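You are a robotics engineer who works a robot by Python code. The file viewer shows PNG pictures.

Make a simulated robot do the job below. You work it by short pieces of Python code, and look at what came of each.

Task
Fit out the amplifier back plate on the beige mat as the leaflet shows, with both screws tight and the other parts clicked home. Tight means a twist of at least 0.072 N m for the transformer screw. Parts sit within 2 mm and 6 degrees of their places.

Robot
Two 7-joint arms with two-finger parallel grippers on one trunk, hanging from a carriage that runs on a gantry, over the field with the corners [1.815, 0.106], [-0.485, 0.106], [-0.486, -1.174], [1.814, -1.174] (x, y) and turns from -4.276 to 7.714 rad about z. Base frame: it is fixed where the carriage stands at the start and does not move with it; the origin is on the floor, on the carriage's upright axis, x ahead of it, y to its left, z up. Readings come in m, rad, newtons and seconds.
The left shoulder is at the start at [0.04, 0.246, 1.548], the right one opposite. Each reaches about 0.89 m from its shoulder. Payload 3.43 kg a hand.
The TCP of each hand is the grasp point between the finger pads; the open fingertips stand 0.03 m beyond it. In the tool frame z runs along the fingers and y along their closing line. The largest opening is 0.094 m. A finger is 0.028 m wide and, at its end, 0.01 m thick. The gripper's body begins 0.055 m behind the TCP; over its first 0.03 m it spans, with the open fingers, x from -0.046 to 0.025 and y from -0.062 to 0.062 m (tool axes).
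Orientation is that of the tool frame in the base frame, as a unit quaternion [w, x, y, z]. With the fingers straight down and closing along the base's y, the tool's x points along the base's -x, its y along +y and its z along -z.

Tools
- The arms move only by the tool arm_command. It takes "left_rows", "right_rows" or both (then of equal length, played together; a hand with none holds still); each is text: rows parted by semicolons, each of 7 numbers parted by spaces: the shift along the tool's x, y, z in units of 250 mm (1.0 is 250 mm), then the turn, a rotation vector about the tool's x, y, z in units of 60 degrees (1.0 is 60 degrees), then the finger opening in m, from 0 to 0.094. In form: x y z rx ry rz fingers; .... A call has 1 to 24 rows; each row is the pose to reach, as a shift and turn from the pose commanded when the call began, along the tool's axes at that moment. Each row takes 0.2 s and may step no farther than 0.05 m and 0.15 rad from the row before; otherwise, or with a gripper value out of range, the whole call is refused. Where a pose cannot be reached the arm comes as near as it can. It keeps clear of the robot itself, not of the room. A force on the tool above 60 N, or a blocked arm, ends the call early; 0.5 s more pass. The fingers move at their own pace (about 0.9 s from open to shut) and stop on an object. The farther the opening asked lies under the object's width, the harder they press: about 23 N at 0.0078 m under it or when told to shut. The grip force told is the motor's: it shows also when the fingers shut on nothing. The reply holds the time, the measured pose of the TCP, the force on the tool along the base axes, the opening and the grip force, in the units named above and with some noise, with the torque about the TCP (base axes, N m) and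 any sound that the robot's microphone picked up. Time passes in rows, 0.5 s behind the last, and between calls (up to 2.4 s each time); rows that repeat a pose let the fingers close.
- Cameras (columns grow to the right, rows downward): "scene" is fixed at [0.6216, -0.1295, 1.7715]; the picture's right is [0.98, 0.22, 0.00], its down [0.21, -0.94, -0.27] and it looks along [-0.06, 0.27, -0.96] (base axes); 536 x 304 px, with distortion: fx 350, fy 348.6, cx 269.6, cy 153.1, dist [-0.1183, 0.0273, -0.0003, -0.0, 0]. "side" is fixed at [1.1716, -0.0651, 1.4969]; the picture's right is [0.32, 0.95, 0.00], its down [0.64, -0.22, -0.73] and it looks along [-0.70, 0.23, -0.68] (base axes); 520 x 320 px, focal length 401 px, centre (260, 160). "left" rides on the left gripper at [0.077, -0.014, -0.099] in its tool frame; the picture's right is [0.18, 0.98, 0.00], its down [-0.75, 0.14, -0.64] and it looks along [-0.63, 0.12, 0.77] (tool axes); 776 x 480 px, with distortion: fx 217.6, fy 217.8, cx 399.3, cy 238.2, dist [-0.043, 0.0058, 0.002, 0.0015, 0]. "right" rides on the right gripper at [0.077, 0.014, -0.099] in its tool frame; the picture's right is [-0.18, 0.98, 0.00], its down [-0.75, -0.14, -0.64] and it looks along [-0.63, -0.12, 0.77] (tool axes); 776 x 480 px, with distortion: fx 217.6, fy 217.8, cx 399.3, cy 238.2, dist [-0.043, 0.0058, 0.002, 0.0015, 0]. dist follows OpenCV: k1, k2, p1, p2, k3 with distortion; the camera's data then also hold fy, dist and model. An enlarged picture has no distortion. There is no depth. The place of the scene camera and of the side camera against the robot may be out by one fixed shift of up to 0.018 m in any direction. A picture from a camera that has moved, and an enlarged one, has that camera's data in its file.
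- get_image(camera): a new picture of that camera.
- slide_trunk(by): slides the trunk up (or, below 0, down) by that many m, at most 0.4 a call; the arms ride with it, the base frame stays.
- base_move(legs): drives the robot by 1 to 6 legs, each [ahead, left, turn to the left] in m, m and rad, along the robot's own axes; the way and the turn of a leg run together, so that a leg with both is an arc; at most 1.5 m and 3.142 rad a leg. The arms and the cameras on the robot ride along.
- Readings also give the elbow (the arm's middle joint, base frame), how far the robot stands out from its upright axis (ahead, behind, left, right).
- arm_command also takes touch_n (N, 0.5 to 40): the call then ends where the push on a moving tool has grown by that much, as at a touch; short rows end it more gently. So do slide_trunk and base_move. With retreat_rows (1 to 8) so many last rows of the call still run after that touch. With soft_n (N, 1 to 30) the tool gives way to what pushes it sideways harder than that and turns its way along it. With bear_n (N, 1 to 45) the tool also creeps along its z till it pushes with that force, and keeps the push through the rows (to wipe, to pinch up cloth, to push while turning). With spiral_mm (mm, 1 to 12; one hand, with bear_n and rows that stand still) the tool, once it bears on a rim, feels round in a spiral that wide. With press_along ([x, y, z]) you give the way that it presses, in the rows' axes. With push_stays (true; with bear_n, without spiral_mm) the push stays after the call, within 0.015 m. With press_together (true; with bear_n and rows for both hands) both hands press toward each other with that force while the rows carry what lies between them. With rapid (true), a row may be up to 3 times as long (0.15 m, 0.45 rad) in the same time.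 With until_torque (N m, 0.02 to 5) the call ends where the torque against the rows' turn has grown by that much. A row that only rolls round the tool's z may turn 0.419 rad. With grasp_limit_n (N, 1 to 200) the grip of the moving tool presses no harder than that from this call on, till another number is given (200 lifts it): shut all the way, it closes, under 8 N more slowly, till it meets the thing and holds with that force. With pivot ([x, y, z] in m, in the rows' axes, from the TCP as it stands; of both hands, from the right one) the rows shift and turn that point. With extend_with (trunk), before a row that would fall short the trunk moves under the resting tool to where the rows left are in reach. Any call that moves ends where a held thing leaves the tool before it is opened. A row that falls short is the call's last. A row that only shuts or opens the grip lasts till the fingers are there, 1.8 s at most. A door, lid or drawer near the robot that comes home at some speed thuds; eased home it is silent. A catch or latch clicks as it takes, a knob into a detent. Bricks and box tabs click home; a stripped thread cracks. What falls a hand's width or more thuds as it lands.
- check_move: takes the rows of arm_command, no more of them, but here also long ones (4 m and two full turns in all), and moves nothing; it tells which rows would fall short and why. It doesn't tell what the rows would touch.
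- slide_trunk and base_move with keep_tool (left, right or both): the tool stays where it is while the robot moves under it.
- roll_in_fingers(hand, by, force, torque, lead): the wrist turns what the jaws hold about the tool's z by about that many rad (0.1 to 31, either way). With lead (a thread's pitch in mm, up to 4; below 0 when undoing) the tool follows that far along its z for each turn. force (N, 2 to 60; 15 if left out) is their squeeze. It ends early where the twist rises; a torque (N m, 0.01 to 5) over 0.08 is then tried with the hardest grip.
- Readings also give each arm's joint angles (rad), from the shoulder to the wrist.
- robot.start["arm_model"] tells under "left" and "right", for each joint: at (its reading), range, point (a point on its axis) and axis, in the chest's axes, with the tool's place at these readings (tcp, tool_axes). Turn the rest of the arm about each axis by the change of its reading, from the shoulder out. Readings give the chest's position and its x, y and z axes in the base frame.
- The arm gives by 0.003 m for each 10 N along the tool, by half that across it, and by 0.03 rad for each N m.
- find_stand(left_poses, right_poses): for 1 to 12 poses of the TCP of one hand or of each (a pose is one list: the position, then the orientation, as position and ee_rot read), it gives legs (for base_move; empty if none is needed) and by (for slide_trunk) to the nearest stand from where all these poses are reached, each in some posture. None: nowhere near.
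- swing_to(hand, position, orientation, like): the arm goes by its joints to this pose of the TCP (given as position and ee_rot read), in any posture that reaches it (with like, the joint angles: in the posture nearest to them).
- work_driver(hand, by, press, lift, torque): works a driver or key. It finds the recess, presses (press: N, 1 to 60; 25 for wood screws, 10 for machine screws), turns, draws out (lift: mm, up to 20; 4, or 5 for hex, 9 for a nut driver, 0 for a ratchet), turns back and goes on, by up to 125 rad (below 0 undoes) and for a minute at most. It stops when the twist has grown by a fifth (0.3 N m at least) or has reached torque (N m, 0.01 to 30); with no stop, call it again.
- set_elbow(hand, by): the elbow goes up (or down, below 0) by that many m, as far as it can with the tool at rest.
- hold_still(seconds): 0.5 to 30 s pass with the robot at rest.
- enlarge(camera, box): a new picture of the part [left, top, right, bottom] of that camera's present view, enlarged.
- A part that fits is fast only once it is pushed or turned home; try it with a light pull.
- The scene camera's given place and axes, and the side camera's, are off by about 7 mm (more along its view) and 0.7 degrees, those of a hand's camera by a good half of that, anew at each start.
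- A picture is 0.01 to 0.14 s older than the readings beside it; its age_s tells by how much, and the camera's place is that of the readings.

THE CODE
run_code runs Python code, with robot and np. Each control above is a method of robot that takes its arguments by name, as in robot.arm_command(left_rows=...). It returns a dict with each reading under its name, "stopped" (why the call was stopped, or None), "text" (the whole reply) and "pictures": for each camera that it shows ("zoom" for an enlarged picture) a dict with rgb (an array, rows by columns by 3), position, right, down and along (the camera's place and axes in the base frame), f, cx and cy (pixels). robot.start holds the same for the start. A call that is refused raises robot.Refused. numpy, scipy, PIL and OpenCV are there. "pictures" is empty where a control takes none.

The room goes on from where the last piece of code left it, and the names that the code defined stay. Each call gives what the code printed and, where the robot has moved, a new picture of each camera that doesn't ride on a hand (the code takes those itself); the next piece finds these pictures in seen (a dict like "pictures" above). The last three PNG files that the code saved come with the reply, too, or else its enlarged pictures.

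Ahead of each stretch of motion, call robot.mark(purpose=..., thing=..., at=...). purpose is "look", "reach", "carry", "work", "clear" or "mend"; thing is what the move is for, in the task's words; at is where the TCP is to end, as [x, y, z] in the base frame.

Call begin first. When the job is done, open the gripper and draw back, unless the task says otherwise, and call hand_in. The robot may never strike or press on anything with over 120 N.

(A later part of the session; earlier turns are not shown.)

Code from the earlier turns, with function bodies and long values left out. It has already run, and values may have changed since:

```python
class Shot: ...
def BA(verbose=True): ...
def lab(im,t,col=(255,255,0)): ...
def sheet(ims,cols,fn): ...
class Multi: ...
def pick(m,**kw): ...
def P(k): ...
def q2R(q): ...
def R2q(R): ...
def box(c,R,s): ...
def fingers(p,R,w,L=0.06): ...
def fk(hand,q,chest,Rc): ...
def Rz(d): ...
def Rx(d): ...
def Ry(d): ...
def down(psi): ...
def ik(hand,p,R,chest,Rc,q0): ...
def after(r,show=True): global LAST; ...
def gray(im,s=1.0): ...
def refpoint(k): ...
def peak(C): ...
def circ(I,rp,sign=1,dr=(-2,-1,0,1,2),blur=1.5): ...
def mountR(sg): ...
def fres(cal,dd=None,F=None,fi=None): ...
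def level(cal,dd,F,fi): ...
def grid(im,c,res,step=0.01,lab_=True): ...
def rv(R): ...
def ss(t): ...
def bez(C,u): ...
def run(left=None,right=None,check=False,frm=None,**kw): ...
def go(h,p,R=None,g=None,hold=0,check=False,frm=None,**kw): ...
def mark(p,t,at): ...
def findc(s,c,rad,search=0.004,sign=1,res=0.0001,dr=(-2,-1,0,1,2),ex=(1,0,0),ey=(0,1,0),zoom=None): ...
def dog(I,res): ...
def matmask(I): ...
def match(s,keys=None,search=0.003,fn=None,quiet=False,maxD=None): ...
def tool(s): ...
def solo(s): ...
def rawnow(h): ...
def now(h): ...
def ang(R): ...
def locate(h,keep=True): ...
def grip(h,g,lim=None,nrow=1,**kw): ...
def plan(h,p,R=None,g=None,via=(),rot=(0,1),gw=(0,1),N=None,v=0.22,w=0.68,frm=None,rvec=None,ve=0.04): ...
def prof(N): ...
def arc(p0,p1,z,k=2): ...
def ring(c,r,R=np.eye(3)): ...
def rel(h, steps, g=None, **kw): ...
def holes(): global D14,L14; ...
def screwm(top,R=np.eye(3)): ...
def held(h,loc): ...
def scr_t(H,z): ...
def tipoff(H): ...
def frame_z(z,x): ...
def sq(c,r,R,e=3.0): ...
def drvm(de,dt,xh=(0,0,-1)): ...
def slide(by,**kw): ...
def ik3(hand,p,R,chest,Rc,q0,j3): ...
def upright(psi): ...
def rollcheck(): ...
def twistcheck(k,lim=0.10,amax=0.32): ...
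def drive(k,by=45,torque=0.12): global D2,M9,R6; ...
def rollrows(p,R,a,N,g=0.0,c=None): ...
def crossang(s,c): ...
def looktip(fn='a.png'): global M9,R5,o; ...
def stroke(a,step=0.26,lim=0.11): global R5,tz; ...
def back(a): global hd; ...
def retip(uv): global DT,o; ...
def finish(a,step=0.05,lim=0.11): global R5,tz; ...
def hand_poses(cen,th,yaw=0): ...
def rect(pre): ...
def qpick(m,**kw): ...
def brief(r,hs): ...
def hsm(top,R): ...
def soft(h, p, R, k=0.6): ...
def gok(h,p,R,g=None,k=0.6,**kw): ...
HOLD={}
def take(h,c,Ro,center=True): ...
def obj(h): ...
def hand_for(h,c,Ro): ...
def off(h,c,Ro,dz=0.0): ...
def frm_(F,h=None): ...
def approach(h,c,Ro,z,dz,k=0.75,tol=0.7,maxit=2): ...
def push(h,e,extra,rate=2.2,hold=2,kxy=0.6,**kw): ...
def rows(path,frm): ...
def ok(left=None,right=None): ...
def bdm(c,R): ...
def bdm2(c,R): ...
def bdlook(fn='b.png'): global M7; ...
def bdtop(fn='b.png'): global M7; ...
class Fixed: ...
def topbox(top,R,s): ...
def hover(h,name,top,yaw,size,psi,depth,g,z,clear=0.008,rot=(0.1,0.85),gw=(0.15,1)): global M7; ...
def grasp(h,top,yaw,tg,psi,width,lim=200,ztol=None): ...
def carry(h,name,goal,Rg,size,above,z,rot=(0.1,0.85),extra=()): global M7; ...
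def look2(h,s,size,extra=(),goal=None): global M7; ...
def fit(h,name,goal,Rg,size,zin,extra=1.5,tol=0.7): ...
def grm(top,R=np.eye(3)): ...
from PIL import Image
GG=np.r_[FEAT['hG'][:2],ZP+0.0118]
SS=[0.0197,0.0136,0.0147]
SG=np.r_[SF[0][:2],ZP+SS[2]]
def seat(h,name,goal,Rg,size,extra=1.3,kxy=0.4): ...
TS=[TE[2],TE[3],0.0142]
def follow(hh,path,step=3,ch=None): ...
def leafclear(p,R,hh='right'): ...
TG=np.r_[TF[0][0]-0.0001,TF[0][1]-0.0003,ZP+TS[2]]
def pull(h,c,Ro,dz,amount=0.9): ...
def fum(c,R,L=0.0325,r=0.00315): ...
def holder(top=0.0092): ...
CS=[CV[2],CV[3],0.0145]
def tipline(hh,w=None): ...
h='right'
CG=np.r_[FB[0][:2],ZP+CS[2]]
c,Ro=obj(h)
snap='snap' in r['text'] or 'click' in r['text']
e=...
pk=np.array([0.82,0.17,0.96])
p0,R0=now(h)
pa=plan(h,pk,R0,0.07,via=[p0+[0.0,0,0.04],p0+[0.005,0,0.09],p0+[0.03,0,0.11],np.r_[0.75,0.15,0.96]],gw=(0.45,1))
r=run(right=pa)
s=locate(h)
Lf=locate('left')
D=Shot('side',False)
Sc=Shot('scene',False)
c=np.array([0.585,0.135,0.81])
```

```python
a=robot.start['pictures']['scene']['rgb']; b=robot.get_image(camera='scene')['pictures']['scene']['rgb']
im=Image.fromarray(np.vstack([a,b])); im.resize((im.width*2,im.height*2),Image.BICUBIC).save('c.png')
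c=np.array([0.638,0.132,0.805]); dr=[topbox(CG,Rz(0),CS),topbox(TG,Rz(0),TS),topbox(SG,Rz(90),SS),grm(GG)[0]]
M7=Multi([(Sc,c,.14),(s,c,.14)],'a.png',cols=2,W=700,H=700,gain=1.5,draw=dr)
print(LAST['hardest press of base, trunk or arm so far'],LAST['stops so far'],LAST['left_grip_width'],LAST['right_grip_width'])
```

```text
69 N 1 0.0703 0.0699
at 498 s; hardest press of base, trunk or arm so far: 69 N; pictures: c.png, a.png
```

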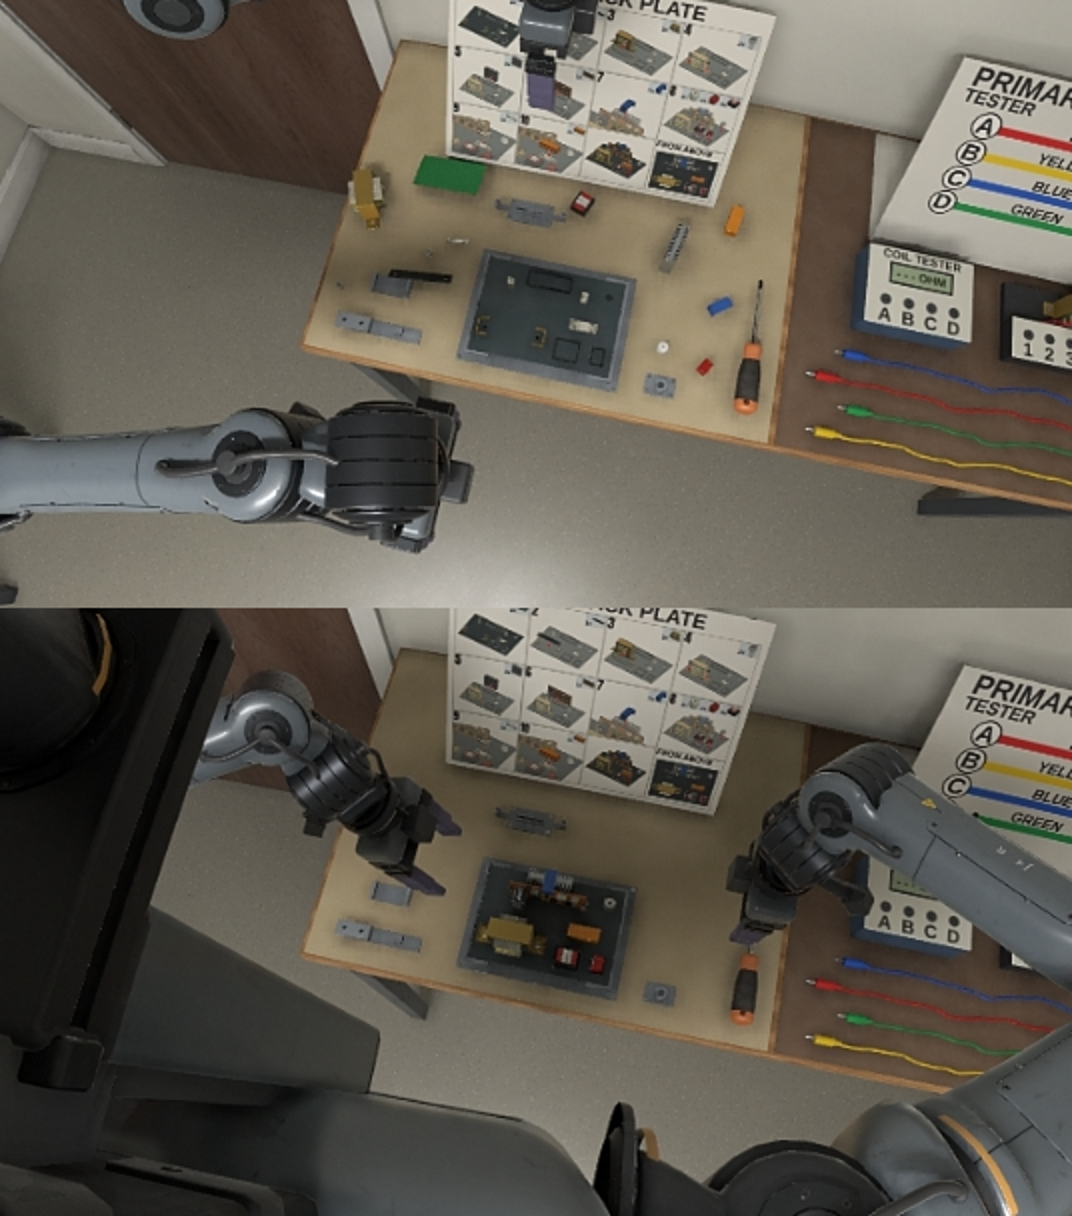

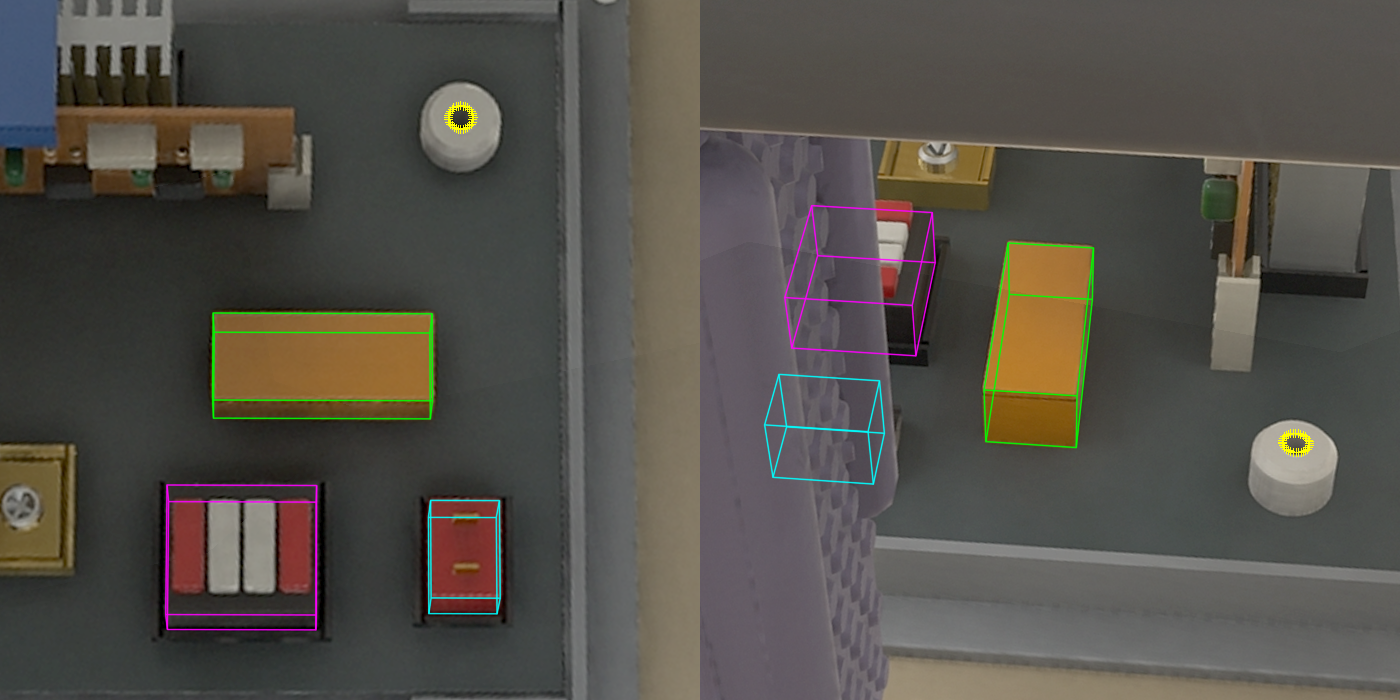

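Request:
hand_in()

```text
Handed in.
```

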